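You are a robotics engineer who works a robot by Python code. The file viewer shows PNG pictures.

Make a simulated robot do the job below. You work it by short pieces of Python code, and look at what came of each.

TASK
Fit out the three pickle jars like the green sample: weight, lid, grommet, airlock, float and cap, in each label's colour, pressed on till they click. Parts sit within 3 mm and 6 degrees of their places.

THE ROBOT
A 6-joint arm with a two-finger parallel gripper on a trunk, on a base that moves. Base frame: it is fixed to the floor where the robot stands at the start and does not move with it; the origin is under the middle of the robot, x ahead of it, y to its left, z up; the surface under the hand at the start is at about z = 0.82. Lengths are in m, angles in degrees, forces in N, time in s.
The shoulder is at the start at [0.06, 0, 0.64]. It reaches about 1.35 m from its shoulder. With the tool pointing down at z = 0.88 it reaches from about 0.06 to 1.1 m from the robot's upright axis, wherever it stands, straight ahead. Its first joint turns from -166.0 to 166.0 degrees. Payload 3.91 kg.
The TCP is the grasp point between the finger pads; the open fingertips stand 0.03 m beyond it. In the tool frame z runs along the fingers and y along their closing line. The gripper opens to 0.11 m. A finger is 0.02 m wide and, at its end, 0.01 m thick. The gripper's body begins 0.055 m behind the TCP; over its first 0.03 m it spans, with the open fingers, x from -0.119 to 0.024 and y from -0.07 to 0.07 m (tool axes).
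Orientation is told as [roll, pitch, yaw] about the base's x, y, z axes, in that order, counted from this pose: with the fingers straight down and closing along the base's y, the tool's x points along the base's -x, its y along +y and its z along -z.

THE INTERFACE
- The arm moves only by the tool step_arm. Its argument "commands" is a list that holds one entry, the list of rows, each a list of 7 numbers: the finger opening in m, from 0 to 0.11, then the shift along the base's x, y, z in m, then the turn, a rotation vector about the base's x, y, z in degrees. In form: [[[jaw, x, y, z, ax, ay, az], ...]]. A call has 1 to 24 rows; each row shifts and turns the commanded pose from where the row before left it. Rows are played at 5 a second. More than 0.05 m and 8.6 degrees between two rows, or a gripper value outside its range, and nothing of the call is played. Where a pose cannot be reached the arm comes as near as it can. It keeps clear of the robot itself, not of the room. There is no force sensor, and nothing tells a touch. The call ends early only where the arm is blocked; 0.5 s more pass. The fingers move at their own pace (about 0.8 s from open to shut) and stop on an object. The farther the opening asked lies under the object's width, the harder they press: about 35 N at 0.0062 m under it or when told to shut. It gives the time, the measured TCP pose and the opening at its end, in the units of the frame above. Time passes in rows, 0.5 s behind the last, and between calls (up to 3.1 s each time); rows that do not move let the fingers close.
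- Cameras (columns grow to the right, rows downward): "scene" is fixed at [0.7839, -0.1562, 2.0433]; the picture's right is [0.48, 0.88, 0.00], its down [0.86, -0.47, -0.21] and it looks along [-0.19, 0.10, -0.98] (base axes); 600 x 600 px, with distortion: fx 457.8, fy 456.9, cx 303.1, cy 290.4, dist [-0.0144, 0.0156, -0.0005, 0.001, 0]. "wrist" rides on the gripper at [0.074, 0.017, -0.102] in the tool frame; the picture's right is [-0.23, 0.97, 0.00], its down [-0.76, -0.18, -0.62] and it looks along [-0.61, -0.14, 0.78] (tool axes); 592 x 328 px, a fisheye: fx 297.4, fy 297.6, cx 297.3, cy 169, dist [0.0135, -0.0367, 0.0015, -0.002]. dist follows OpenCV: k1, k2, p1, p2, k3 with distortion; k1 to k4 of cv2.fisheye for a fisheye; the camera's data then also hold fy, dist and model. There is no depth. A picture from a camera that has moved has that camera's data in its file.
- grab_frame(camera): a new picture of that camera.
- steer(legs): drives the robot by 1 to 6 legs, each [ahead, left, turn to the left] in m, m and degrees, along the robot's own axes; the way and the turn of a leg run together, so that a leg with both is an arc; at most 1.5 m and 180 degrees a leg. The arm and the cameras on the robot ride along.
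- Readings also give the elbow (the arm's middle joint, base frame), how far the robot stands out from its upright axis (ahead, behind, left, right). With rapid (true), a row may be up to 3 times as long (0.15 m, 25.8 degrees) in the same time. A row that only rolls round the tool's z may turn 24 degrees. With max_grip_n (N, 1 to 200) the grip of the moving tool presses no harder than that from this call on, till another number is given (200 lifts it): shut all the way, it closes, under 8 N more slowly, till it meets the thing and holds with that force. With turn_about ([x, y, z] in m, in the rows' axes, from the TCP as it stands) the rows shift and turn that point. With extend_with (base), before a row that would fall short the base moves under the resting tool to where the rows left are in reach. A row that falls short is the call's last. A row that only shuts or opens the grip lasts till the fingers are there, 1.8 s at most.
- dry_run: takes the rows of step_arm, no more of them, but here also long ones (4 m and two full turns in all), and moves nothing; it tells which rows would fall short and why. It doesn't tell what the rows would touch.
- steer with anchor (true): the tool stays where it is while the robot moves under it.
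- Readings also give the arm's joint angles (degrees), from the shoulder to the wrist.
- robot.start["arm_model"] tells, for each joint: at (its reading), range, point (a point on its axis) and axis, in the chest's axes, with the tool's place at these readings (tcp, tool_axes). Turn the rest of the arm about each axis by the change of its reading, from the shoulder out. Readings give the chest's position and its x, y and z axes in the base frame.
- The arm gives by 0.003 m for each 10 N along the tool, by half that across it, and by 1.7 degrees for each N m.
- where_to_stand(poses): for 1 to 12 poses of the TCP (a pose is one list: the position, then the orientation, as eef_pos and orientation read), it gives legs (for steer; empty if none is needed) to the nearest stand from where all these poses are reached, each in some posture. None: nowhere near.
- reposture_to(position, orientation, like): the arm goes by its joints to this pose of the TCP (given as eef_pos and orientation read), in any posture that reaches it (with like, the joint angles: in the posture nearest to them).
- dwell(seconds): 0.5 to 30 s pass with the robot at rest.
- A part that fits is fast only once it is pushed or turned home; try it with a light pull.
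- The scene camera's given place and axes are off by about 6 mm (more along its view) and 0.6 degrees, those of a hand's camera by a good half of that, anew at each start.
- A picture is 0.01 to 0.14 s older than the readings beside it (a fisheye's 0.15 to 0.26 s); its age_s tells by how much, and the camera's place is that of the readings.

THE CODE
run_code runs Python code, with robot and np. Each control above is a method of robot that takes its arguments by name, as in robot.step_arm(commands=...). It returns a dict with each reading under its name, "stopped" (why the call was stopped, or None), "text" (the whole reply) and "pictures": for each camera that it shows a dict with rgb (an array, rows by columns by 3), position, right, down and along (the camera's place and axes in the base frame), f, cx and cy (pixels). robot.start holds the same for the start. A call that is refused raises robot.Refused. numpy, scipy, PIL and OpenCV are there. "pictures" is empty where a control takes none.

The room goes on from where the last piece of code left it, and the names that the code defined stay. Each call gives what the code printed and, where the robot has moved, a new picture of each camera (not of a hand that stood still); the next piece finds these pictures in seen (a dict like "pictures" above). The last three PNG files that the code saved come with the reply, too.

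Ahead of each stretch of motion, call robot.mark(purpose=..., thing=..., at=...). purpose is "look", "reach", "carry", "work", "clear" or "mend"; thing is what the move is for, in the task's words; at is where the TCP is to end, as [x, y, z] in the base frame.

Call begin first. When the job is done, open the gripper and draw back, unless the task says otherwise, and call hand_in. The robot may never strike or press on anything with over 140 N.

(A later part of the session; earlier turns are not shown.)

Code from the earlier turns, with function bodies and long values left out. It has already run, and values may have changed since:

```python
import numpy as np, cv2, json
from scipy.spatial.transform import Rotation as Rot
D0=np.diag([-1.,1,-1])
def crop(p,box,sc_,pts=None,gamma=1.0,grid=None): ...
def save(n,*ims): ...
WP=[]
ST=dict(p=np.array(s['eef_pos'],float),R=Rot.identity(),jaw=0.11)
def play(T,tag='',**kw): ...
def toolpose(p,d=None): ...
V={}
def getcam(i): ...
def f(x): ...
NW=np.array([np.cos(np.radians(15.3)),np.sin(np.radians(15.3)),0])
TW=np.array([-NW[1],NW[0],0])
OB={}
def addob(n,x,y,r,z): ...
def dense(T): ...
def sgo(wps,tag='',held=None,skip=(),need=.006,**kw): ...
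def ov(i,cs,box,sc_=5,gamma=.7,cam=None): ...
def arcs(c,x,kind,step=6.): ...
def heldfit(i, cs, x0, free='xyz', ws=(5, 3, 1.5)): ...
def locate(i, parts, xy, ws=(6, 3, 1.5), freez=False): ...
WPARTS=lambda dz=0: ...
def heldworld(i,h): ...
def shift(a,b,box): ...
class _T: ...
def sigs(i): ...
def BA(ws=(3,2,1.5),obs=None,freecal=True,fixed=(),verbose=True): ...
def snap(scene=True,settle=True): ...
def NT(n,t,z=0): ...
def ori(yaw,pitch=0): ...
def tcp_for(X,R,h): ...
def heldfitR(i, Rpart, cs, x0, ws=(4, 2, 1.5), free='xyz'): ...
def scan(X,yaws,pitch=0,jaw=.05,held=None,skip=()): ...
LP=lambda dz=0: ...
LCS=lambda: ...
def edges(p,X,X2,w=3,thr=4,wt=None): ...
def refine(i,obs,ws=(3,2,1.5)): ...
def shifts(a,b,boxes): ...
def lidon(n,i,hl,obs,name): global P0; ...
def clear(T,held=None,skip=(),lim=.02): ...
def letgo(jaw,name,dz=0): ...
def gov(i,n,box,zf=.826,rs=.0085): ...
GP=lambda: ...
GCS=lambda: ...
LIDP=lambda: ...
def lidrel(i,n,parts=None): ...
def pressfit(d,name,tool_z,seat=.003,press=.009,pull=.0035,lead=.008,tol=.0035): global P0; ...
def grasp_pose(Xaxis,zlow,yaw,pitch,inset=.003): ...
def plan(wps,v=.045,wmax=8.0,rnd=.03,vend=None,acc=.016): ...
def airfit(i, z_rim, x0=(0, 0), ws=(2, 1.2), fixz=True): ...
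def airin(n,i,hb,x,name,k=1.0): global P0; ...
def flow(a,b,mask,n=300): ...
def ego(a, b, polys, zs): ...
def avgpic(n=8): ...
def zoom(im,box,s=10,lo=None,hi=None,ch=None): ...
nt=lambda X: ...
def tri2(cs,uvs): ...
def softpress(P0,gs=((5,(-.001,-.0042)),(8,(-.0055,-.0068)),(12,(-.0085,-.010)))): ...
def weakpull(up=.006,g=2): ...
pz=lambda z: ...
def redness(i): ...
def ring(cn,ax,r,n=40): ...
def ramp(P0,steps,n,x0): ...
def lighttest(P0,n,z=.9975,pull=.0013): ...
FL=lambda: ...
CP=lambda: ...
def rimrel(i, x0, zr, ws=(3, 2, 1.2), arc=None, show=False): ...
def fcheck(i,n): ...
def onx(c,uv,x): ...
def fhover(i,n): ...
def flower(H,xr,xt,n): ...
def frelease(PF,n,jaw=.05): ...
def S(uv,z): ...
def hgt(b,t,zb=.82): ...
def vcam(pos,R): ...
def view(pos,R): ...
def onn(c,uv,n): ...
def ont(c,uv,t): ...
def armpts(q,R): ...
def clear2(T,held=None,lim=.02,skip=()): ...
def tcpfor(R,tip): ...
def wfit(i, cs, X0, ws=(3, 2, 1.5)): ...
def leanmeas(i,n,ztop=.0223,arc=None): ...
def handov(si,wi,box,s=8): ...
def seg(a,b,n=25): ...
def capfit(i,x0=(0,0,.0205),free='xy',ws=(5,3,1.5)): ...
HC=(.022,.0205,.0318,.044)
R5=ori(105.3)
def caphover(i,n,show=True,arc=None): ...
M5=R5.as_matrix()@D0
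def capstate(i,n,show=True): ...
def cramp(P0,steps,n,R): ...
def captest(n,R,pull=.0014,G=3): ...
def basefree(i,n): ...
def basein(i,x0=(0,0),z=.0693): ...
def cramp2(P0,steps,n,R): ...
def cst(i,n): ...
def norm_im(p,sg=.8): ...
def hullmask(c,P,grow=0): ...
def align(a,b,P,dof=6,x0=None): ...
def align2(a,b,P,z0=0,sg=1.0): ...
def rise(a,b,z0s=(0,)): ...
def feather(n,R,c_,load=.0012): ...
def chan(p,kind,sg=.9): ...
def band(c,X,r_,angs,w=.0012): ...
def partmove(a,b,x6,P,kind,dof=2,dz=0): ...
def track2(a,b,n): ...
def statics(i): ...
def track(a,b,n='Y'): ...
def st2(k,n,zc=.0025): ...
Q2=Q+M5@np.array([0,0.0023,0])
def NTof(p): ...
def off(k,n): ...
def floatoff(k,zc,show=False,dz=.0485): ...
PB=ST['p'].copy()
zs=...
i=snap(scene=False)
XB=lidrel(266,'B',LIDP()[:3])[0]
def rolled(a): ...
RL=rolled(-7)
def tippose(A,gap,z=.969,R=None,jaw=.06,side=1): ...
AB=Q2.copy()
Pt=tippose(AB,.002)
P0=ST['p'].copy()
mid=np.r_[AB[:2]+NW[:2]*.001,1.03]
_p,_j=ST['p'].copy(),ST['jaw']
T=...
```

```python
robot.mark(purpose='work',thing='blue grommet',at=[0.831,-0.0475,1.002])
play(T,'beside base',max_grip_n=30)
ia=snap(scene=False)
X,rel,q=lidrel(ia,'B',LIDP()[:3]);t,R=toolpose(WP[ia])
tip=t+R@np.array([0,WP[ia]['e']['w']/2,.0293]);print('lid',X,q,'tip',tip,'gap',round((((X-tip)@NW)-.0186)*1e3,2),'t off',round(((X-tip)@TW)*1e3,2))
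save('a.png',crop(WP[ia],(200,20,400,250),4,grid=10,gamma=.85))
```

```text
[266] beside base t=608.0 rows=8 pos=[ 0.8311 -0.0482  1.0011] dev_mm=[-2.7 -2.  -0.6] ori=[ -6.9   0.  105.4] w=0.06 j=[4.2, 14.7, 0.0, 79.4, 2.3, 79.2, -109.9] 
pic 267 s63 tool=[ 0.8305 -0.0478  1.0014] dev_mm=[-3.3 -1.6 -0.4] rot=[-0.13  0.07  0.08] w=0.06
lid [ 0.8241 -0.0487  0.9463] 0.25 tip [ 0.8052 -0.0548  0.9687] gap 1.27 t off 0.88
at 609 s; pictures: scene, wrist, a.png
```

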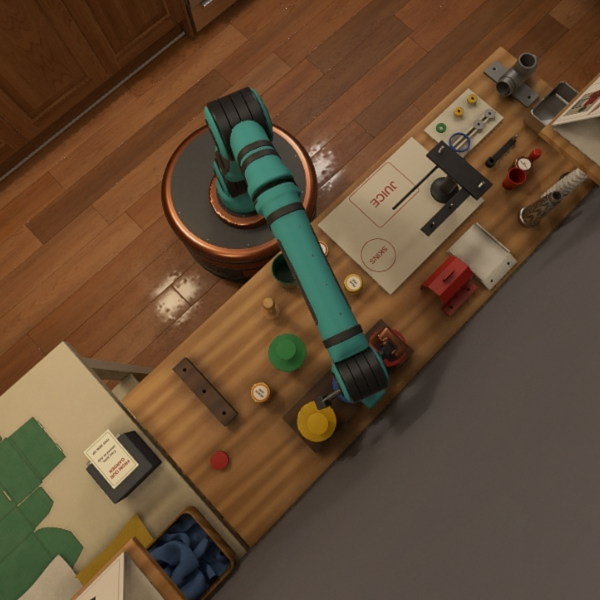

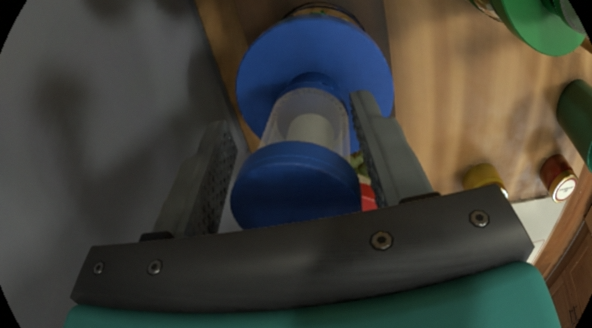

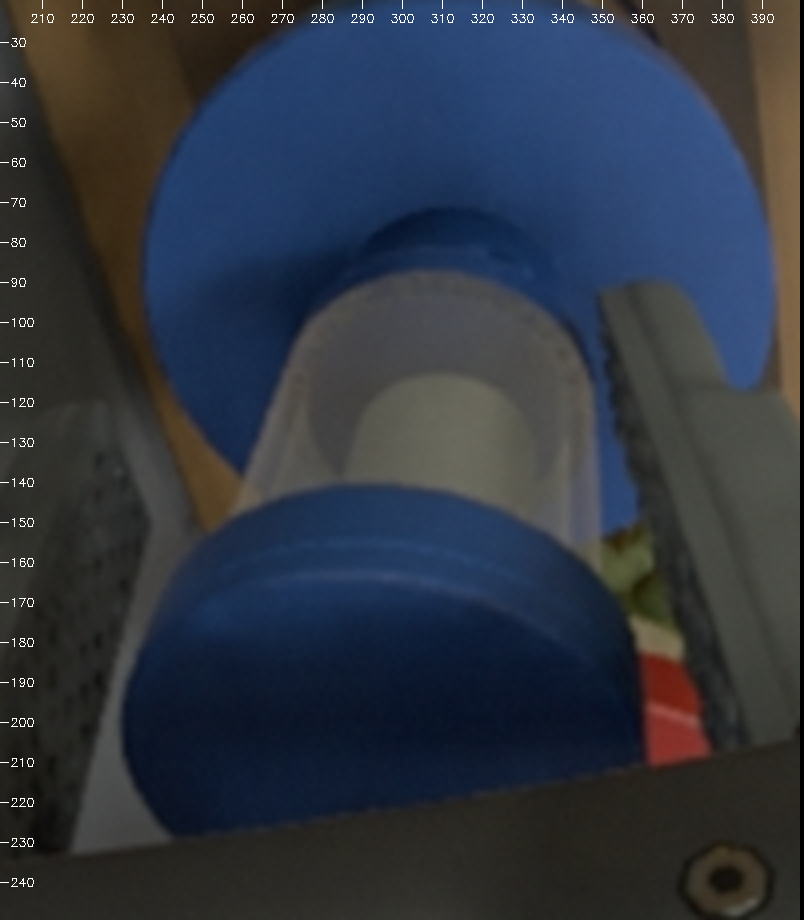

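```python
play([(Pt+NW*d,RL,.06) for d in (.0007,.0013,.0018,.0022,.0025)],'push base')
ib=snap(scene=False)
def track3(a,b,n):
    x=rise(a,b);c=getcam(a);X,rel,q=lidrel(a,n,LIDP()[:3])
    lid=partmove(a,b,x,band(c,X,V['rl'],np.arange(105,256,2.),.002),'c')
    bs=partmove(a,b,x,band(c,np.r_[X[:2],X[2]+.0261],V['ra'],np.arange(115,246,2.)),'c')
    cp=partmove(a,b,x,band(c,np.r_[X[:2],X[2]+.0749],V['rc'],np.arange(120,241,2.)),'c')
    print('      hand n,t',np.round([x[:3]@NW,x[:3]@TW],2),'lid',lid,'base',bs,'cap skirt',cp);return lid,bs,cp
track3(ia,ib,'B')
```

```text
[267] push base t=610.0 rows=5 pos=[ 0.8328 -0.0476  1.0018] dev_mm=[-3.4 -2.   0.1] ori=[ -6.9   0.1 105.4] w=0.0599 j=[4.1, 14.9, 0.0, 79.1, 2.3, 79.3, -109.8] 
pic 268 s63 tool=[ 0.8321 -0.0475  1.002 ] dev_mm=[-4.2 -1.9  0.2] rot=[-0.17  0.18  0.12] w=0.0599
267 268 cmd 0.0 pose 0.6 moved [1.85 0.68 0.04] rot [0.02 0.05 0.  ] 0.29
      hand n,t [1.96 0.16] lid [0.03 0.08] base [ 0.72 -0.12] cap skirt [ 0.68 -0.18]
at 611 s; pictures: scene, wrist
```

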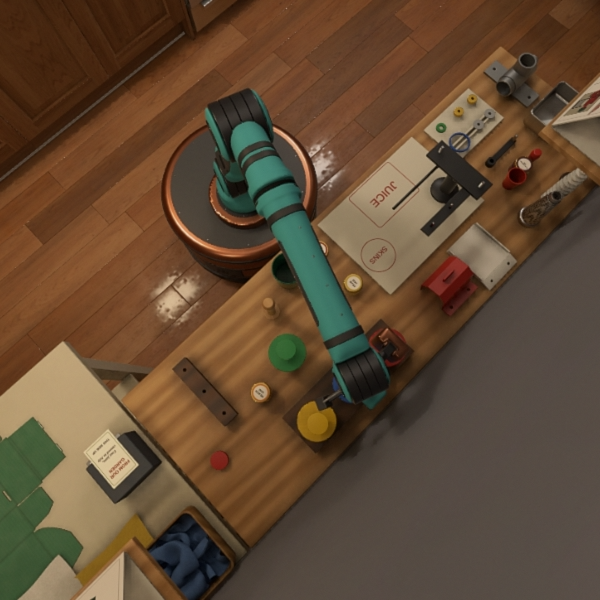

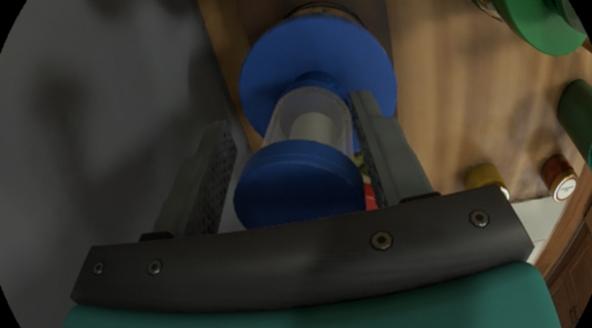

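```python
OB['aBj']=(0.8245,-0.0487,0.0225,1.033)
AR=np.array([0.7925+.0034,0.0682+.001,0])
PtR=tippose(AR,.0032)
P0=ST['p'].copy()
robot.mark(purpose='work',thing='red grommet',at=[0.798,0.069,1.002])
wps=[(Pt-NW*.0012+[0,0,.002],RL,.06),(np.r_[AB[:2]+NW[:2]*.0005,1.03],RL,.06),(np.r_[AB[:2]-NW[:2]*.004,1.082],RL,.06),(np.r_[AR[:2]-NW[:2]*.003,1.082],RL,.06),(np.r_[AR[:2]+NW[:2]*.0005,1.03],RL,.06),(PtR,RL,.06)]
T=[(Pt-NW*.0005,RL,.06)]
_p=ST['p'].copy();ST['p']=T[0][0].copy();T+=plan(wps[1:],v=.035,acc=.009,rnd=.018);ST['p']=_p
def fingclear(T,A,top=1.0335,capr=.0225):
    w=[9,9]
    for q,R,j in dense(T):
        M=R.as_matrix()@D0
        for k,s in enumerate((1,-1)):
            X=np.array([q+M@[x,s*(j/2+y),z] for x in(-.01,0,.01) for y in(0,.012) for z in np.linspace(-.055,.0293,22)])
            r_=np.hypot(*(X[:,:2]-A[:2]).T);need=np.where(X[:,2]>1.021,capr,.0188);d=np.where(X[:,2]>top,np.hypot(np.maximum(r_-capr,0),X[:,2]-top),r_-need);w[k]=min(w[k],d.min())
    return np.round(np.array(w)*1e3,1)
print(len(T),fingclear(T[1:],AB),fingclear(T,AR,1.029,.0188),clear(dense(T),skip=('jB','jBc','jR','jRc')))
```

```text
12 [1.5 8.1] [ 3.  12.2] {('body', 'aBj'): (0.02, 0), ('fingers', 'aBj'): (-0.007, 0), ('fingers', 'aRj'): (0.0002, 23)}
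at 611 s; pictures: none, as the robot has not moved
```

```python
play(T,'beside red base')
ia=snap(scene=False)
X,rel,q=lidrel(ia,'R',LIDP()[:3]);t,R=toolpose(WP[ia])
tip=t+R@np.array([0,WP[ia]['e']['w']/2,.0293]);gapR=((X-tip)@NW)-.0186;print('lid',X,q,'tip',tip,'gap',round(gapR*1e3,2),'t off',round(((X-tip)@TW)*1e3,2))
save('a.png',crop(WP[ia],(200,20,400,250),4,grid=10,gamma=.85))
```

```text
[268] beside red base t=613.5 rows=12 pos=[0.7985 0.07   1.0004] dev_mm=[-1.6 -0.4 -1.3] ori=[ -6.9   0.1 105.4] w=0.0601 j=[-5.0, 11.4, 0.0, 83.9, 1.1, 77.7, -100.5] 
pic 269 s63 tool=[0.7975 0.07   1.0011] dev_mm=[-2.6 -0.4 -0.7] rot=[-0.14  0.03  0.11] w=0.0601
lid [0.7929 0.0682 0.9465] 0.37 tip [0.7722 0.0629 0.9684] gap 2.76 t off -0.38
at 614 s; pictures: scene, wrist, a.png
```

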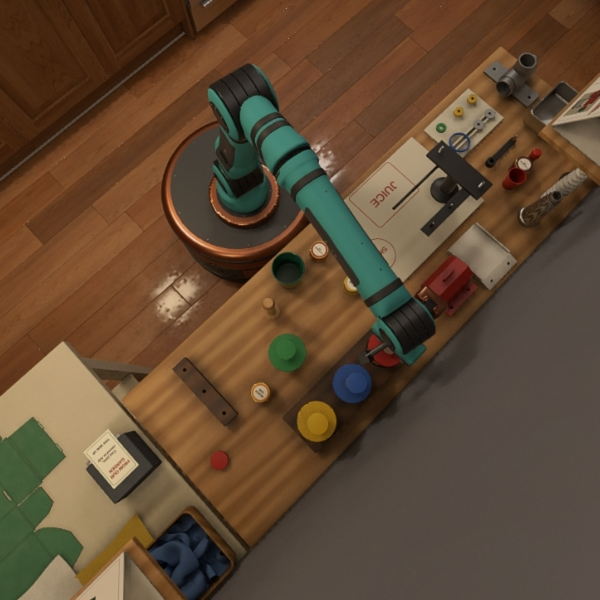

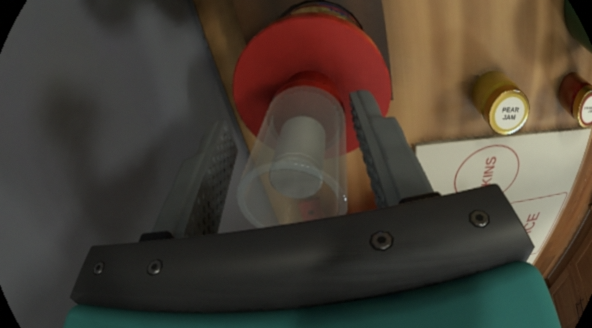

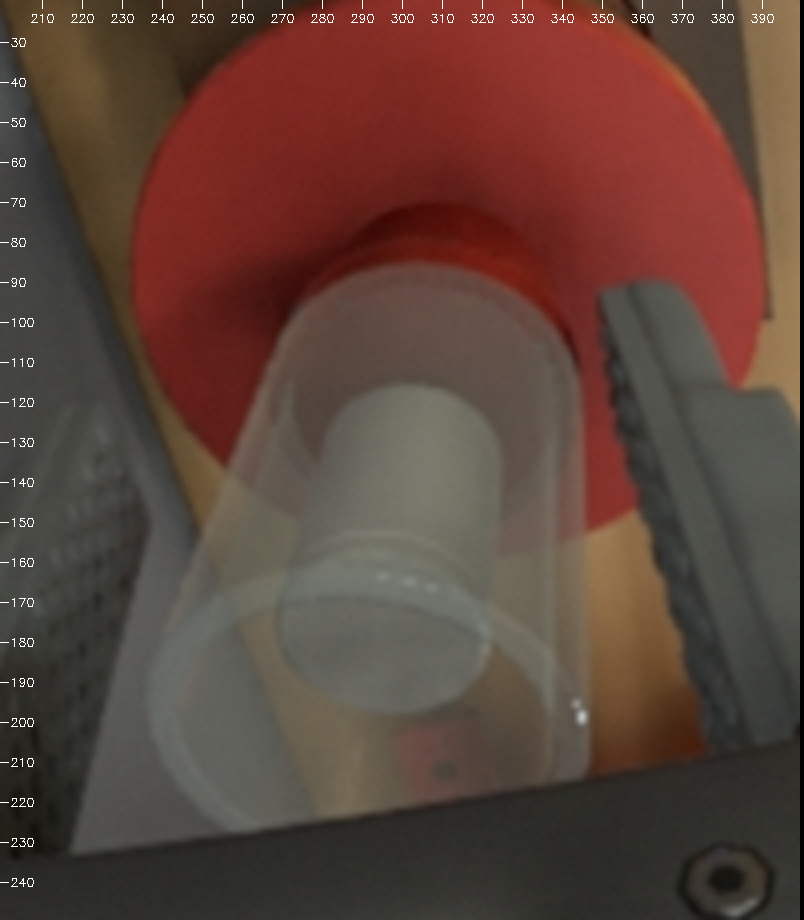

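```python
play([(PtR+NW*d,RL,.06) for d in (.001,.002,.0027,.0032,.0036,.0039)],'push base')
ib=snap(scene=False)
track3(ia,ib,'R')
```

```text
[269] push base t=615.3 rows=6 pos=[0.8006 0.0702 1.001 ] dev_mm=[-3.3 -1.2 -0.7] ori=[ -6.8   0.1 105.4] w=0.0602 j=[-5.1, 11.7, 0.0, 83.4, 1.1, 77.9, -100.5] 
pic 270 s63 tool=[0.8008 0.0704 1.0015] dev_mm=[-3.2 -1.  -0.3] rot=[-0.17  0.21  0.08] w=0.0603
269 270 cmd 0.0 pose 0.4 moved [ 3.09  0.74 -0.04] rot [-0.07  0.14 -0.05] 0.41
      hand n,t [ 3.17 -0.1 ] lid [ 0.29 -0.04] base [ 0.3  -0.06] cap skirt [2.34 2.03]
at 616 s; pictures: scene, wrist
```

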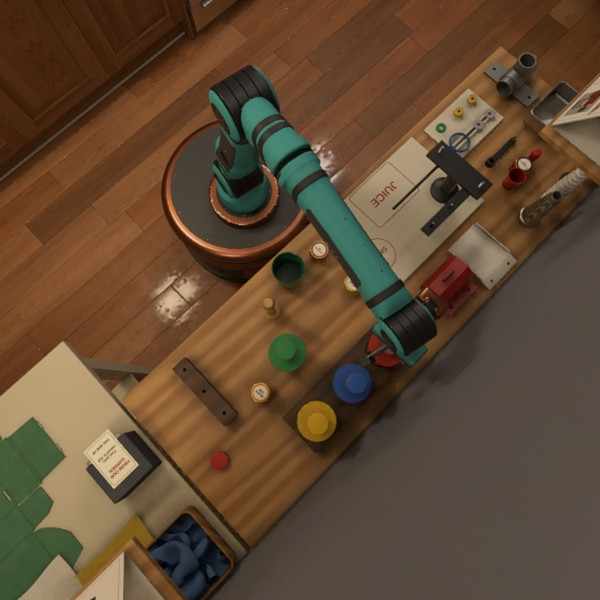

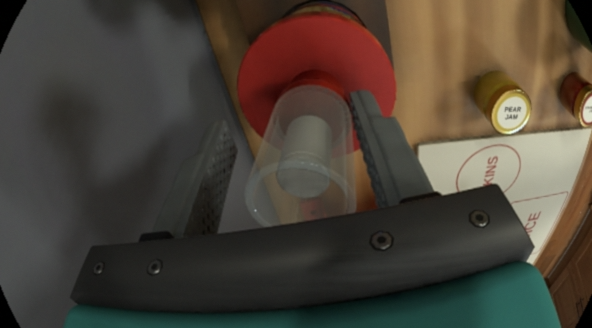

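```python
C=np.array([OB['cR'][0]+.0026,OB['cR'][1]+.0018,.8518])
robot.mark(purpose='reach',thing='red cap',at=[0.8313,-0.4238,0.852])
T=[(PtR+NW*.002,RL,.06),(PtR+[0,0,.002],RL,.06)]
_p=ST['p'].copy();ST['p']=T[-1][0].copy()
T+=plan([(np.r_[AR[:2],1.04],RL,.06),(np.r_[AR[:2]-NW[:2]*.002,1.105],rolled(-4),.06),(np.r_[C[:2]+TW[:2]*.09+NW[:2]*.02,1.105],R5,.058),(C+[0,0,.10],R5,.058),(C+[0,0,.012],R5,.058)],v=.048,acc=.014,rnd=.06,vend=.008);ST['p']=_p
print(len(T),fingclear(T[2:],AR,1.029,.0188),clear(dense(T),skip=('jR','jRc','cR')),clear2(dense(T)) if 0 else '')
print(np.round([t[0] for t in T],3))
```

```text
21 [ 1.9 12.7] {('fingers', 'aRj'): (-0.0027, 0)} 
[[ 0.802  0.071  1.002]
 [ 0.8    0.07   1.004]
 [ 0.799  0.07   1.018]
 [ 0.796  0.069  1.045]
 [ 0.795  0.067  1.087]
 [ 0.798  0.027  1.105]
 [ 0.802 -0.02   1.105]
 [ 0.806 -0.068  1.105]
 [ 0.81  -0.115  1.105]
 [ 0.815 -0.162  1.105]
 [ 0.819 -0.21   1.105]
 [ 0.823 -0.257  1.105]
 [ 0.827 -0.304  1.1  ]
 [ 0.83  -0.344  1.075]
 [ 0.831 -0.371  1.036]
 [ 0.833 -0.396  0.996]
 [ 0.834 -0.415  0.953]
 [ 0.834 -0.422  0.917]
 [ 0.834 -0.422  0.889]
 [ 0.834 -0.422  0.872]
 [ 0.834 -0.422  0.864]]
at 616 s; pictures: none, as the robot has not moved
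```

```python
play(T,'reach cR')
i=snap(scene=False)
c_,E,q=capfit(i,(0,0,.0325),'xyz',(5,3,1.5));print(c_,q,capfit(i,(0,0,toolpose(WP[i])[0][2]-.831),'xy',(5,3,1.5))[::2])
save('a.png',crop(WP[i],(205,25,375,200),4,pts=E,grid=10,gamma=.9))
```

```text
[270] reach cR t=620.9 rows=21 pos=[ 0.8326 -0.4244  0.8615] dev_mm=[-1.3 -2.4 -2.3] ori=[  0.   -0.1 105.3] w=0.0583 j=[28.8, 29.2, 0.0, 72.2, 0.1, 78.3, -134.2] 
pic 271 s63 tool=[ 0.8321 -0.4237  0.8619] dev_mm=[-1.9 -1.7 -1.9] rot=[-0.01  0.01  0.08] w=0.0583
[0.0007 0.0005 0.0306] 0.13 (array([0.0005, 0.0005, 0.0309]), 0.13)
at 621 s; pictures: scene, wrist, a.png
```

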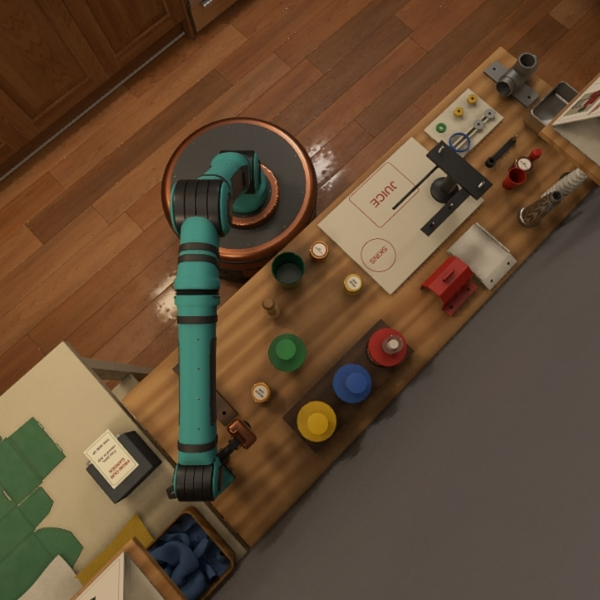

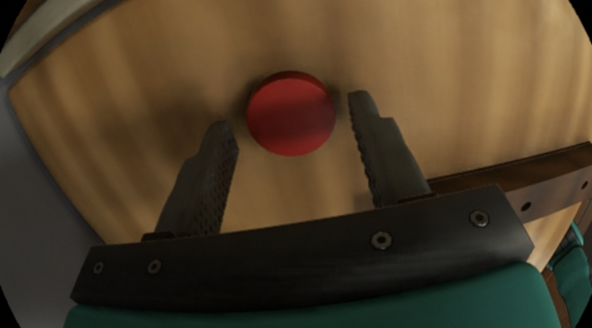

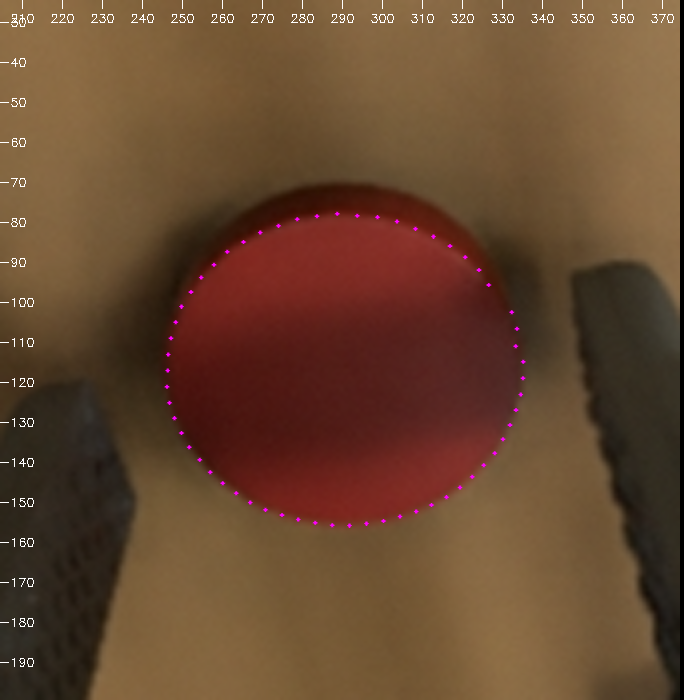

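```python
C2=C+M5@np.array([.0004,.0003,0]);C2[2]=.8524
play([(C2+[0,0,.006],R5,.056),(C2+[0,0,.002],R5,.052),(C2,R5,.05),(C2,R5,0.)],'grip cR',max_grip_n=8)
OB.pop('cR',None)
robot.mark(purpose='carry',thing='red cap',at=[0.793,0.0685,1.053])
HR=np.array([0.7929+.0028,0.0682+.0012,1.076])
T=plan([(C2+[0,0,.10],R5,0.),(np.r_[C2[:2]+TW[:2]*.09+NW[:2]*.0,1.108],R5,0.),(np.r_[HR[:2]-TW[:2]*.02,1.108],R5,0.),(HR+[0,0,.012],R5,0.),(HR,R5,0.)],v=.048,acc=.014,rnd=.05,vend=.005)
print(len(T),clear(dense(T),held=HC,skip=('jR','jRc')))
print(np.round([t[0] for t in T],3))
```

```text
[271] grip cR t=623.2 rows=4 pos=[ 0.8316 -0.4245  0.8518] dev_mm=[-2.1 -2.  -0.6] ori=[  0.   -0.2 105.3] w=0.0437 j=[28.9, 29.4, 0.0, 73.0, 0.1, 77.4, -134.2] 
19 {('held', 'aRj'): (0.0142, 37), ('fingers', 'aRj'): (0.016, 37)}
[[ 0.834 -0.422  0.866]
 [ 0.834 -0.422  0.892]
 [ 0.833 -0.42   0.931]
 [ 0.83  -0.408  0.975]
 [ 0.824 -0.388  1.015]
 [ 0.818 -0.366  1.054]
 [ 0.813 -0.34   1.09 ]
 [ 0.809 -0.299  1.107]
 [ 0.808 -0.254  1.108]
 [ 0.807 -0.208  1.108]
 [ 0.806 -0.163  1.108]
 [ 0.805 -0.118  1.108]
 [ 0.804 -0.073  1.108]
 [ 0.803 -0.028  1.108]
 [ 0.802  0.014  1.108]
 [ 0.801  0.046  1.106]
 [ 0.797  0.064  1.093]
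 [ 0.796  0.069  1.081]
 [ 0.796  0.069  1.076]]
at 623 s; pictures: scene, wrist
```

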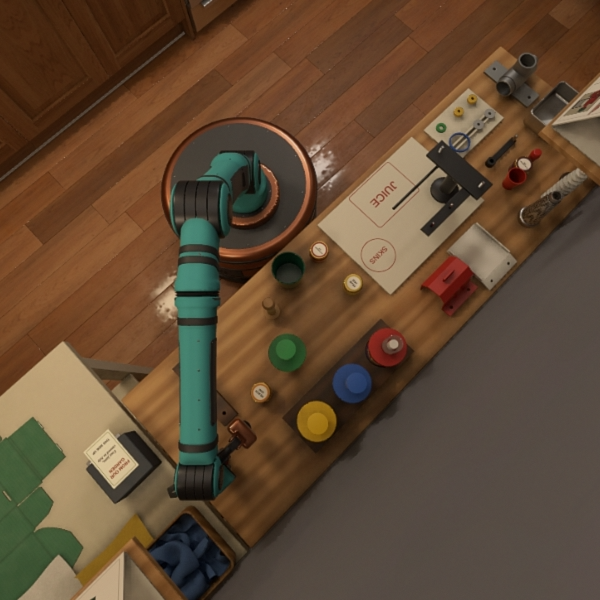

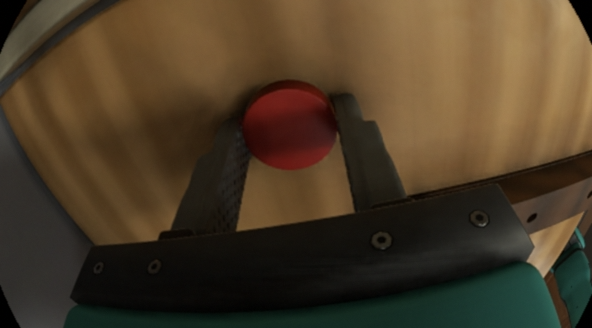

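```python
play(T,'carry cR')
i=snap(scene=False)
r_=caphover(i,'R');print(off(i,'R'))
```

```text
[271] carry cR t=628.4 rows=19 pos=[0.7923 0.0676 1.0755] dev_mm=[-3.4 -1.8 -0.5] ori=[ -0.2   0.  105.3] w=0.0437 j=[-5.3, 13.9, 0.0, 72.6, 0.0, 93.2, -100.0] 
pic 272 s63 tool=[0.7931 0.0675 1.0762] dev_mm=[-2.6 -1.9  0.2] rot=[ 0.01 -0.04  0.01] w=0.0437
lid [0.7929 0.0677 0.9467] [-0.0002  0.0002  0.1295] 0.27 | base [0.0001 0.     0.1029] 0.07 | rim [-0.0001  0.0002  0.0474] 0.27 | cap [-0.0001  0.0001  0.0205] 0.37 | skirt [ 0.     -0.0001  0.0315] 0.12 load -0.2
(array([ 0.16, -0.21]), np.float64(0.1295), 0.27, 0.09)
at 629 s; pictures: scene, wrist, a.png
```

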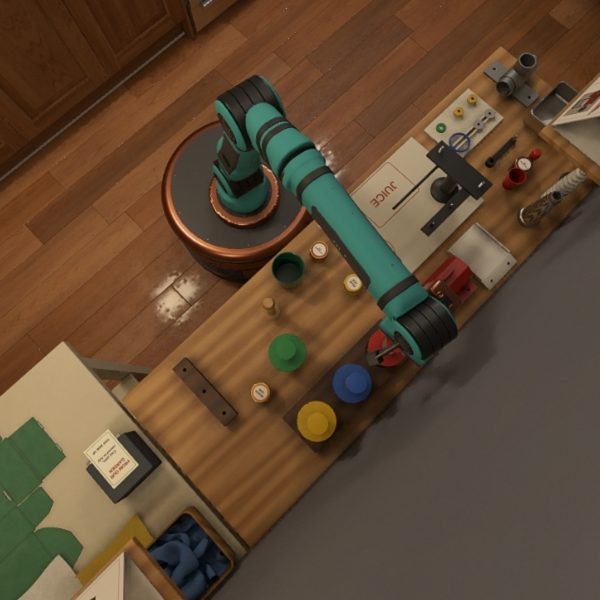

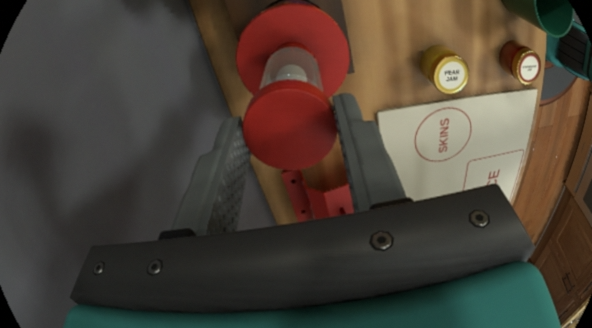

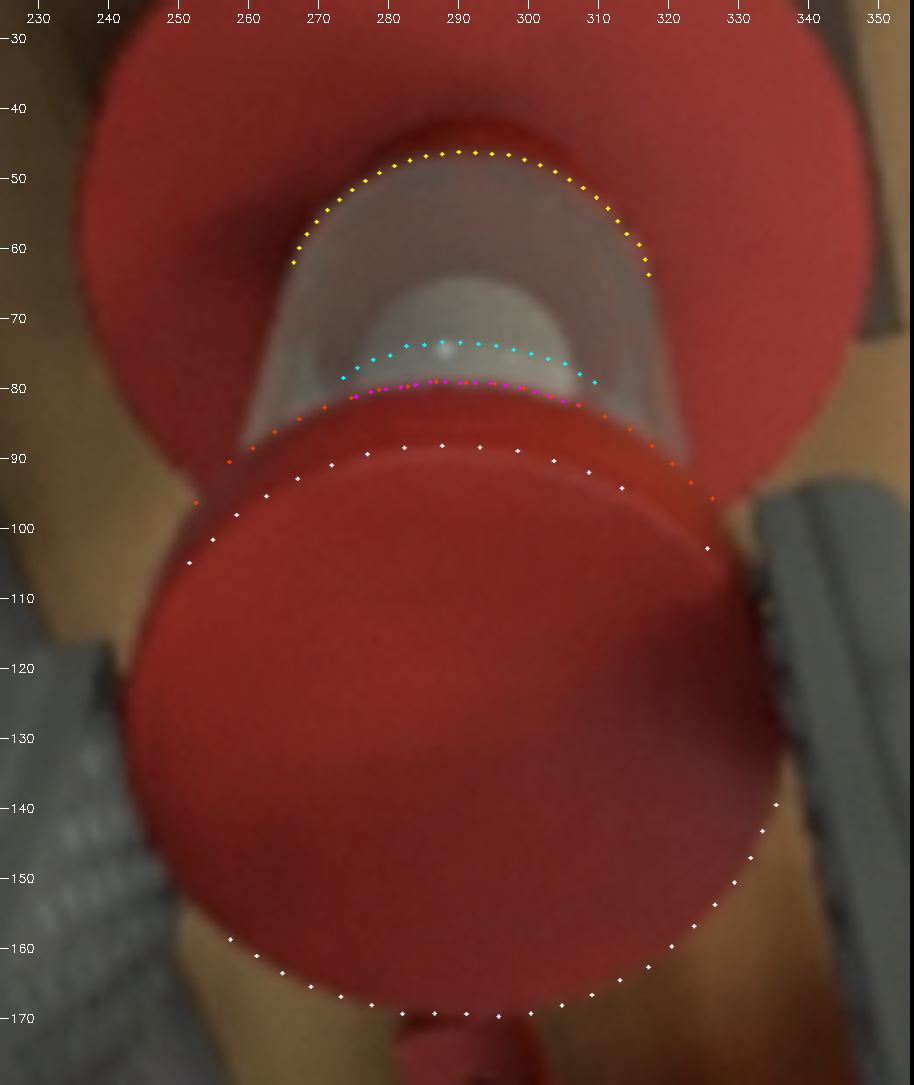

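```python
H0=ST['p'].copy();H0[2]=0
play([(H0+[0,0,z],R5,0.) for z in (1.071,1.066,1.062,1.0595,1.0575,1.0558,1.0545)],'enter cR',max_grip_n=3)
i=snap(scene=False);l,c_,b=st2(i,'R',.0205);print(off(i,'R'))
```

```text
[272] enter cR t=630.6 rows=7 pos=[0.7935 0.0674 1.0538] dev_mm=[-2.2 -2.  -0.7] ori=[ -0.1   0.  105.3] w=0.0442 j=[-5.3, 13.6, 0.0, 75.1, 0.0, 91.0, -100.1] 
pic 273 s63 tool=[0.7927 0.0674 1.0547] dev_mm=[-3.  -2.   0.2] rot=[-0.01 -0.    0.01] w=0.0442
273 lid [ 0.0001 -0.0003  0.108 ] 0.3 cap [0.0005 0.0001 0.0193] 0.13 base (array([ 0.001 , -0.0001,  0.0788]), 0.09) lid-cap 0.0886
(array([ 0.1 , -0.02]), np.float64(0.108), 0.3, 0.12)
at 631 s; pictures: scene, wrist
```

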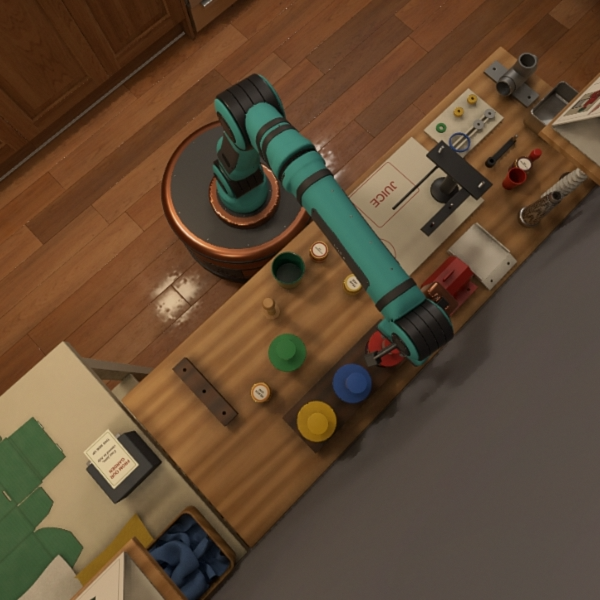

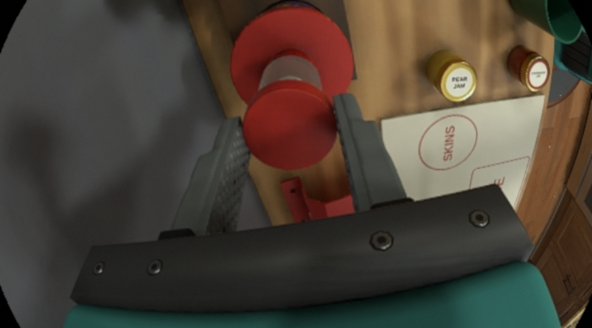

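```python
P0=ST['p'].copy();PB=np.r_[P0[:2]+(M5@np.array([0.0002,-0.0001,0]))[:2],1.0630]
robot.mark(purpose='work',thing='red cap',at=[0.793,0.0675,1.062])
T=[(P0+[0,0,-.0007],R5,0.),(P0+[0,0,-.0007],R5,.058),(P0,R5,.058),(P0+[0,0,.005],R5,.058),(P0+[0,0,.012],R5,.058),(PB+[0,0,.008],R5,.055),(PB+[0,0,.009],R5,.03),(PB+[0,0,.008],R5,0.),(PB+[0,0,.007],R5,0.),(PB+[0,0,.006],R5,0.)]
play(T[1:],'over',max_grip_n=3)
i=snap(scene=False);st2(i,'R',.0345);print(off(i,'R'))
save('a.png',crop(WP[i],(205,5,375,200),5,grid=10,gamma=.9))
```

```text
[273] over t=636.9 rows=9 pos=[0.7921 0.0674 1.068 ] dev_mm=[-3.7 -1.8 -1. ] ori=[  0.1   0.  105.2] w=0.0 j=[-5.3, 13.9, 0.0, 73.3, 0.0, 92.8, -100.1] 
pic 274 s63 tool=[0.7926 0.0675 1.0688] dev_mm=[-3.3 -1.8 -0.2] rot=[-0.03  0.14 -0.03] w=0.0
274 lid [-0.0003 -0.0007  0.1223] 0.24 cap [0.0004 0.0002 0.0342] 0.14 base (array([ 0.0005, -0.0005,  0.0937]), 0.09) lid-cap 0.088
(array([ 0.14, -0.01]), np.float64(0.1223), 0.24, 0.17)
at 637 s; pictures: scene, wrist, a.png
```

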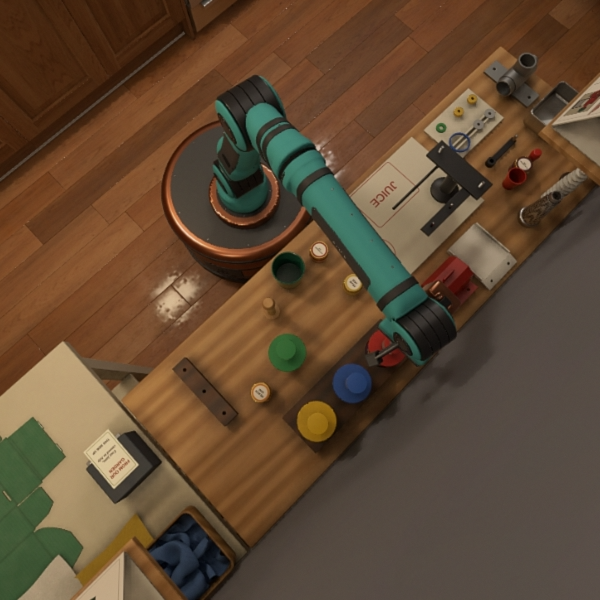

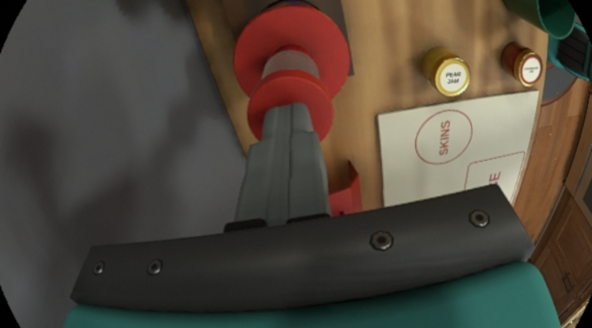

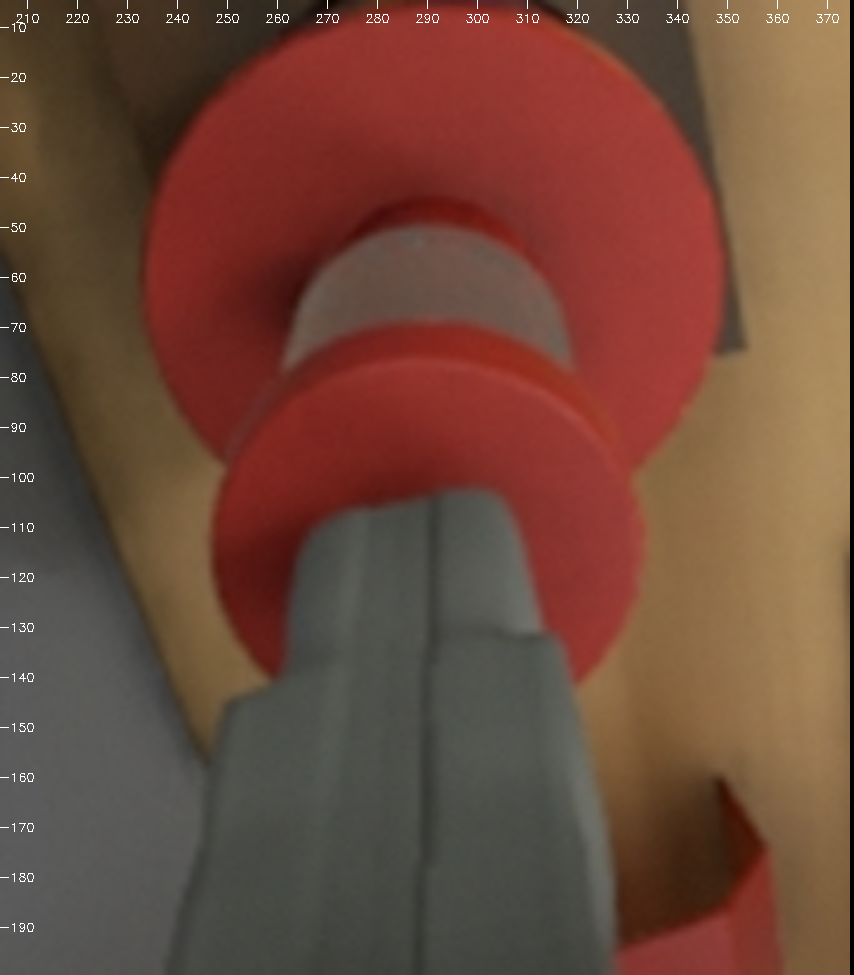

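```python
PB=ST['p'].copy();PB[2]=0
zs=[1.066,1.0637,1.062,1.0605,1.059,1.058,1.057,1.056,1.0552,1.0545,1.0545,1.0545,1.056,1.0585,1.061,1.0645,1.068]
play([(PB+[0,0,z],R5,0.) for z in zs],'press cR',max_grip_n=30)
i=snap(scene=False)
st2(i,'R',.0345);print(off(i,'R'))
track3(i-1,i,'R')
```

```text
[274] press cR t=641.1 rows=17 pos=[0.7937 0.068  1.0668] dev_mm=[-2.1 -1.2 -1.2] ori=[  0.1   0.  105.2] w=0.0 j=[-5.3, 13.9, 0.0, 73.5, 0.0, 92.6, -100.1] 
pic 275 s63 tool=[0.7928 0.0681 1.0679] dev_mm=[-3.  -1.2 -0.1] rot=[ 0.03  0.22 -0.06] w=0.0
275 lid [-0.0005 -0.0006  0.121 ] 0.24 cap [0.0004 0.0001 0.0337] 0.12 base (array([ 0.0002, -0.0003,  0.0932]), 0.09) lid-cap 0.0872
(array([0.28, 0.13]), np.float64(0.121), 0.24, 0.18)
274 275 cmd -1.0 pose -0.97 moved [ 0.1   0.16 -1.85] rot [-0.01 -0.02 -0.01] 0.47
      hand n,t [0.14 0.12] lid [-0.06  0.01] base [-0.23  0.09] cap skirt [-0.04 -0.3 ]
at 642 s; pictures: scene, wrist
```

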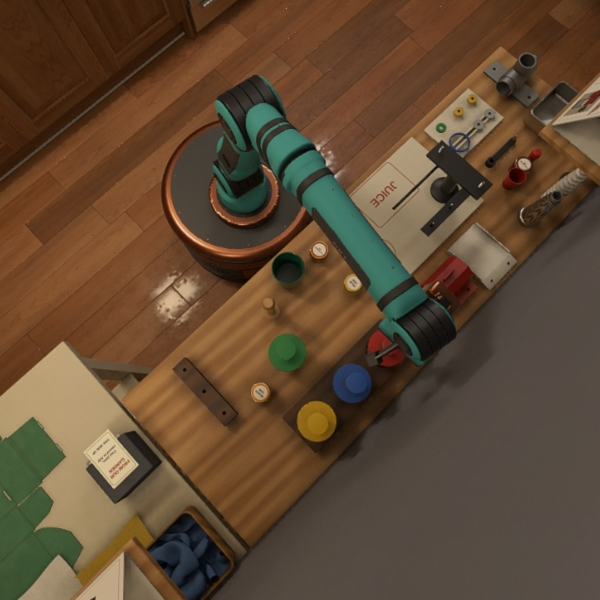

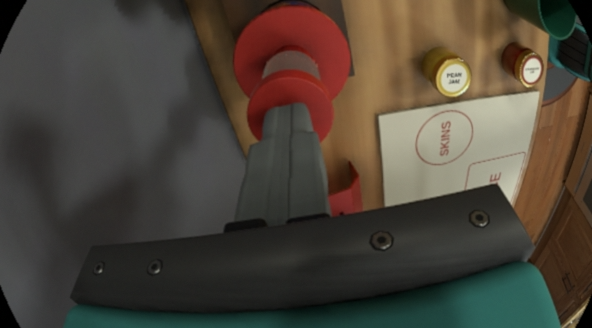

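```python
OB['aRj']=(0.7929,0.068,0.0225,1.033)
def gobase(A,n,gap=.0022):
    Pt=tippose(A,gap);P0=ST['p'].copy()
    T=[(P0+[0,0,.001],R5,.03),(P0+[0,0,.001],R5,.06)]
    _p,_j=ST['p'].copy(),ST['jaw'];ST['p']=P0+[0,0,.001];ST['jaw']=.06
    T+=plan([(np.r_[A[:2],1.055],rolled(-1),.06),(np.r_[A[:2]+NW[:2]*.0005,1.03],rolled(-5),.06),(Pt+[0,0,.008]-NW*.001,RL,.06),(Pt,RL,.06)],v=.016,acc=.006,rnd=.01,wmax=3)
    ST['p'],ST['jaw']=_p,_j
    print('finger clearance',fingclear(T[1:],A))
    play(T,'beside base',max_grip_n=30)
    ia=snap(scene=False)
    X,rel,q=lidrel(ia,n,LIDP()[:3]);t,R=toolpose(WP[ia])
    tip=t+R@np.array([0,WP[ia]['e']['w']/2,.0293]);g=((X-tip)@NW)-.0186;print('lid',X,q,'gap',round(g*1e3,2),'t off',round(((X-tip)@TW)*1e3,2))
    return ia,Pt,g
def pushbase(ia,Pt,g,n,over=.0011):
    D=g+over;ds=[d for d in np.r_[np.arange(D-.0018,0,-.001)[::-1],D-.0012,D-.0007,D-.0003,D] if d>0.0002]
    play([(Pt+NW*d,RL,.06) for d in ds],'push base')
    ib=snap(scene=False);track3(ia,ib,n);return ib
robot.mark(purpose='work',thing='red grommet',at=[0.798,0.069,1.002])
AR=np.array([0.7929+.0032,0.0680+.001,0])
ia,PtR,g=gobase(AR,'R')
if .0005<g<.004: ib=pushbase(ia,PtR,g,'R')
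```

```text
finger clearance [2.  5.7]
[275] beside base t=644.1 rows=8 pos=[0.7992 0.07   1.0007] dev_mm=[-2.1 -0.4 -1. ] ori=[ -6.8  -0.1 105.3] w=0.0596 j=[-5.0, 11.5, 0.0, 83.7, 1.3, 77.8, -100.5] 
pic 276 s63 tool=[0.7987 0.0688 1.0017] dev_mm=[-2.6 -1.7 -0. ] rot=[ 0.02  0.15 -0.04] w=0.0596
lid [0.7929 0.0674 0.947 ] 0.39 gap 1.53 t off 0.16
[276] push base t=645.7 rows=5 pos=[0.8014 0.0701 1.0007] dev_mm=[-2.5 -1.  -1. ] ori=[ -6.8  -0.1 105.3] w=0.0596 j=[-5.0, 11.7, 0.0, 83.3, 1.3, 77.9, -100.4] 
pic 277 s63 tool=[0.8007 0.0701 1.0015] dev_mm=[-3.2 -1.  -0.3] rot=[-0.01  0.19 -0.05] w=0.0596
276 277 cmd 0.0 pose -0.22 moved [2.34 0.88 0.33] rot [-0.04  0.04  0.02] 0.38
      hand n,t [2.49 0.23] lid [0.32 0.12] base [1.03 0.02] cap skirt [1.51 0.06]
at 646 s; pictures: scene, wrist
```

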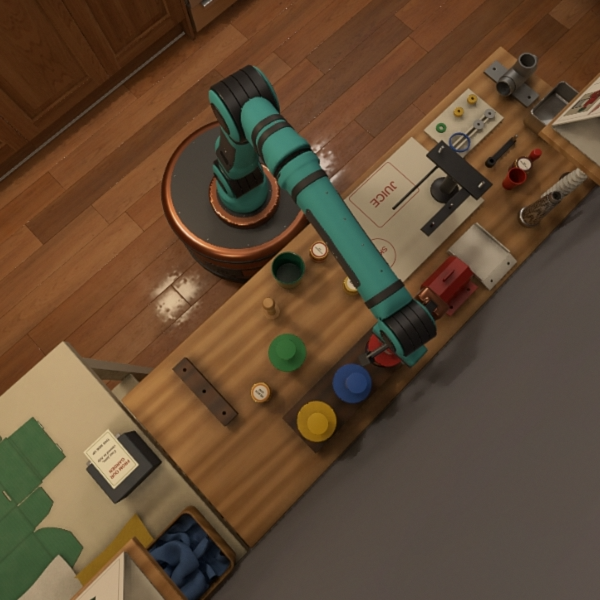

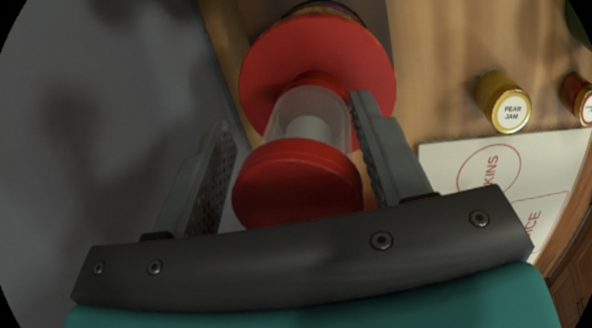

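```python
def track4(a,b,n):
    x=rise(a,b);c=getcam(a);X,rel,q=lidrel(a,n,LIDP()[:3])
    lid=partmove(a,b,x,band(c,X,V['rl'],np.arange(105,256,2.),.002),'c')
    bs=partmove(a,b,x,band(c,np.r_[X[:2],X[2]+.0261],V['ra'],np.arange(115,246,2.)),'c')
    cp=partmove(a,b,x,band(c,np.r_[X[:2],X[2]+.0749],V['rc'],np.arange(120,241,2.)),'c')
    fl=partmove(a,b,x,band(c,np.r_[X[:2],X[2]+.0372],V['rf'],np.arange(110,251,3.),.003),'g')
    print('      hand n,t',np.round([x[:3]@NW,x[:3]@TW],2),'lid',lid,'base',bs,'float',fl,'cap skirt',cp);return lid,bs,fl,cp
for a,b,n in [(267,268,'B'),(269,270,'R'),(276,277,'R'),(259,260,'B'),(260,261,'B')]: track4(a,b,n)
ims=[np.array(crop(WP[k],(250,65,370,185),5,grid=10,gamma=.8)) for k in (269,270,276,277)]
save('a.png',np.vstack([np.hstack(ims[:2]),np.hstack(ims[2:])]))
print(robot.start['text'][:3000])
```

```text
267 268 cmd 0.0 pose 0.6 moved [1.85 0.68 0.04] rot [0.02 0.05 0.  ] 0.29
      hand n,t [1.96 0.16] lid [0.03 0.08] base [ 0.72 -0.12] float [ 0.56 -0.19] cap skirt [ 0.68 -0.18]
269 270 cmd 0.0 pose 0.4 moved [ 3.09  0.74 -0.04] rot [-0.07  0.14 -0.05] 0.41
      hand n,t [ 3.17 -0.1 ] lid [ 0.29 -0.04] base [ 0.3  -0.06] float [ 0.31 -0.08] cap skirt [2.34 2.03]
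276 277 cmd 0.0 pose -0.22 moved [2.34 0.88 0.33] rot [-0.04  0.04  0.02] 0.38
      hand n,t [2.49 0.23] lid [0.32 0.12] base [1.03 0.02] float [ 1.23 -0.  ] cap skirt [1.51 0.06]
259 260 cmd 0.0 pose -1.0 moved [-0.6   0.68 -0.49] rot [-0.24 -0.34 -0.02] 0.51
      hand n,t [-0.4   0.81] lid [-0.07 -0.05] base [ 0.47 -0.01] float [0.05 0.37] cap skirt [0.95 0.3 ]
260 261 cmd 0.0 pose 0.7 moved [-1.55 -0.8   0.35] rot [0.04 0.16 0.01] 0.64
      hand n,t [-1.71 -0.37] lid [-0.01  0.05] base [-0.38  0.  ] float [-0.51 -0.23] cap skirt [-0.73 -0.23]
time_s: 0.0
eef_pos: [0.6804, -0.1571, 1.0971]
orientation: [0.1, 0.2, 0.1]
width: 0.1101
joint angles: [14.4, 4.4, 0.0, 82.4, 0.0, 93.1, -14.3]
elbow: [0.148, -0.0224, 1.2267]
robot x, y, heading: [-0.0009, 0.0009, 0.1]
stands out: [0.803, 0.305, 0.305, 0.305]
chest position: [0.0622, -0.0002, 0.6393]
chest axes: [[1.0, 0.0, -0.0033], [0.0, 1.0, 0.0006], [0.0033, -0.0006, 1.0]]
at 646 s; pictures: a.png
```

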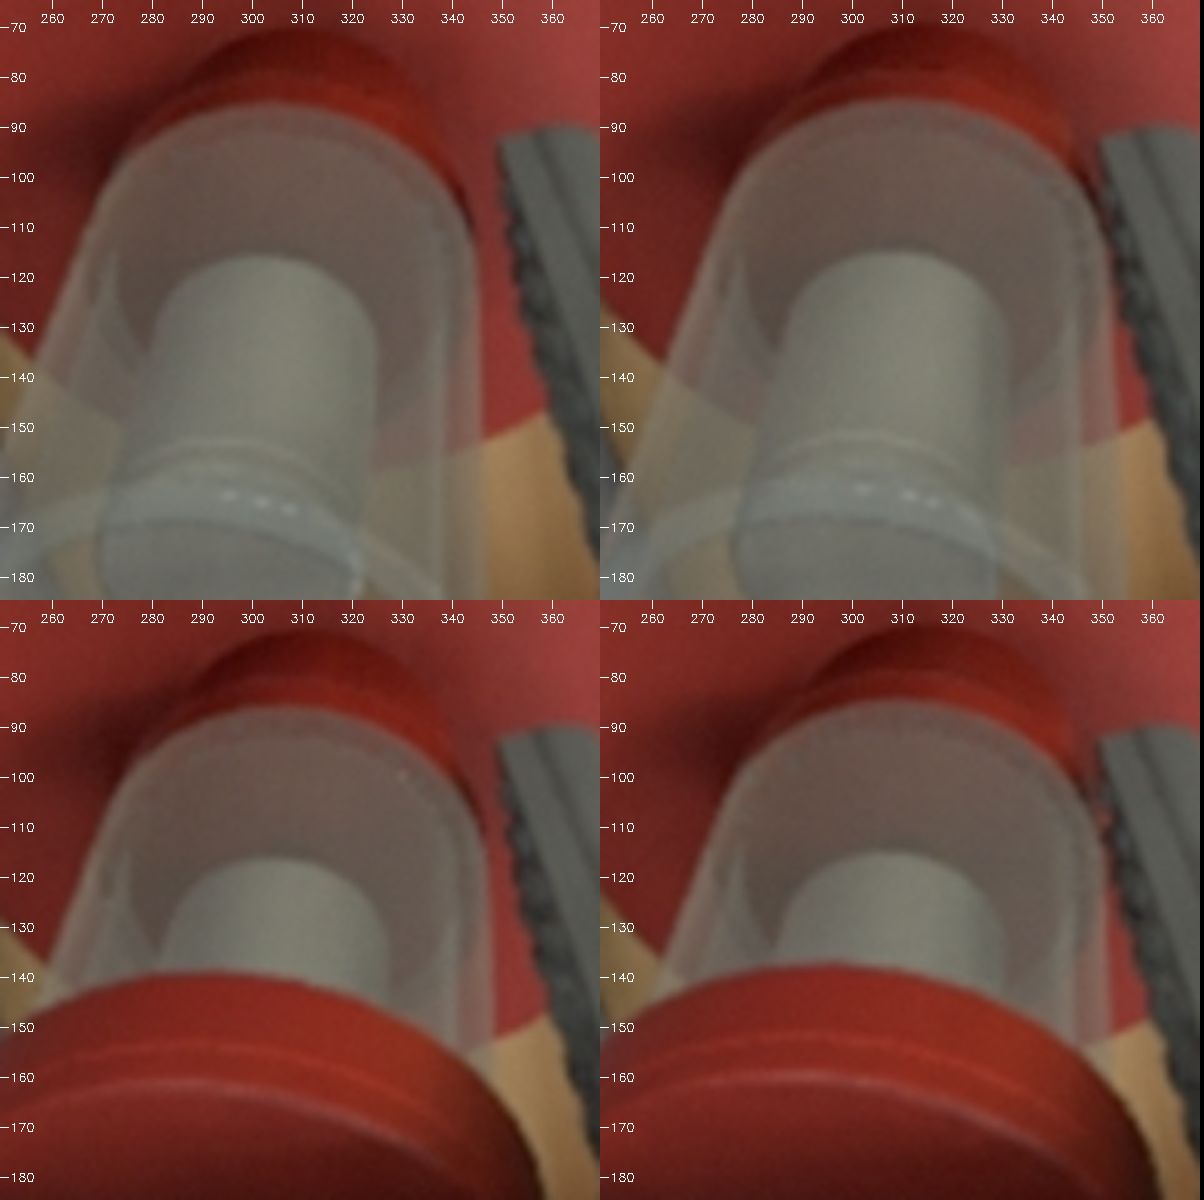

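```python
robot.mark(purpose='work',thing='red cap',at=[0.793,0.0678,1.05])
SR=np.array([AR[0]-.0002,AR[1]+.0003,1.051])
T=[(PtR+NW*.001,RL,.06),(PtR-NW*.001+[0,0,.002],RL,.06)]
_p=ST['p'].copy();ST['p']=T[-1][0].copy()
T+=plan([(np.r_[SR[:2]+NW[:2]*.001,1.028],rolled(-3.5),.06),(SR,R5,.056)],v=.016,acc=.007,rnd=.01,wmax=3);ST['p']=_p
print(fingclear(T[1:],AR))
play(T,'up to cap',max_grip_n=30)
i=snap(scene=False);l,c_,b=st2(i,'R',.018);print(off(i,'R'))
```

```text
[1.2 5.4]
[277] up to cap t=648.5 rows=7 pos=[0.7937 0.0678 1.0503] dev_mm=[-2.2 -1.5 -0.7] ori=[  0.3   0.1 105.4] w=0.0563 j=[-5.3, 13.8, 0.0, 75.4, -0.1, 90.8, -100.0] 
pic 278 s63 tool=[0.7935 0.0678 1.0506] dev_mm=[-2.4 -1.5 -0.4] rot=[-0.16  0.25  0.04] w=0.0563
278 lid [-0.0001  0.0003  0.1038] 0.31 cap [0.0007 0.     0.0181] 0.13 base (array([ 0.0003, -0.0002,  0.0776]), 0.08) lid-cap 0.0857
(array([ 0.36, -0.46]), np.float64(0.1038), 0.31, 0.16)
at 649 s; pictures: scene, wrist
```

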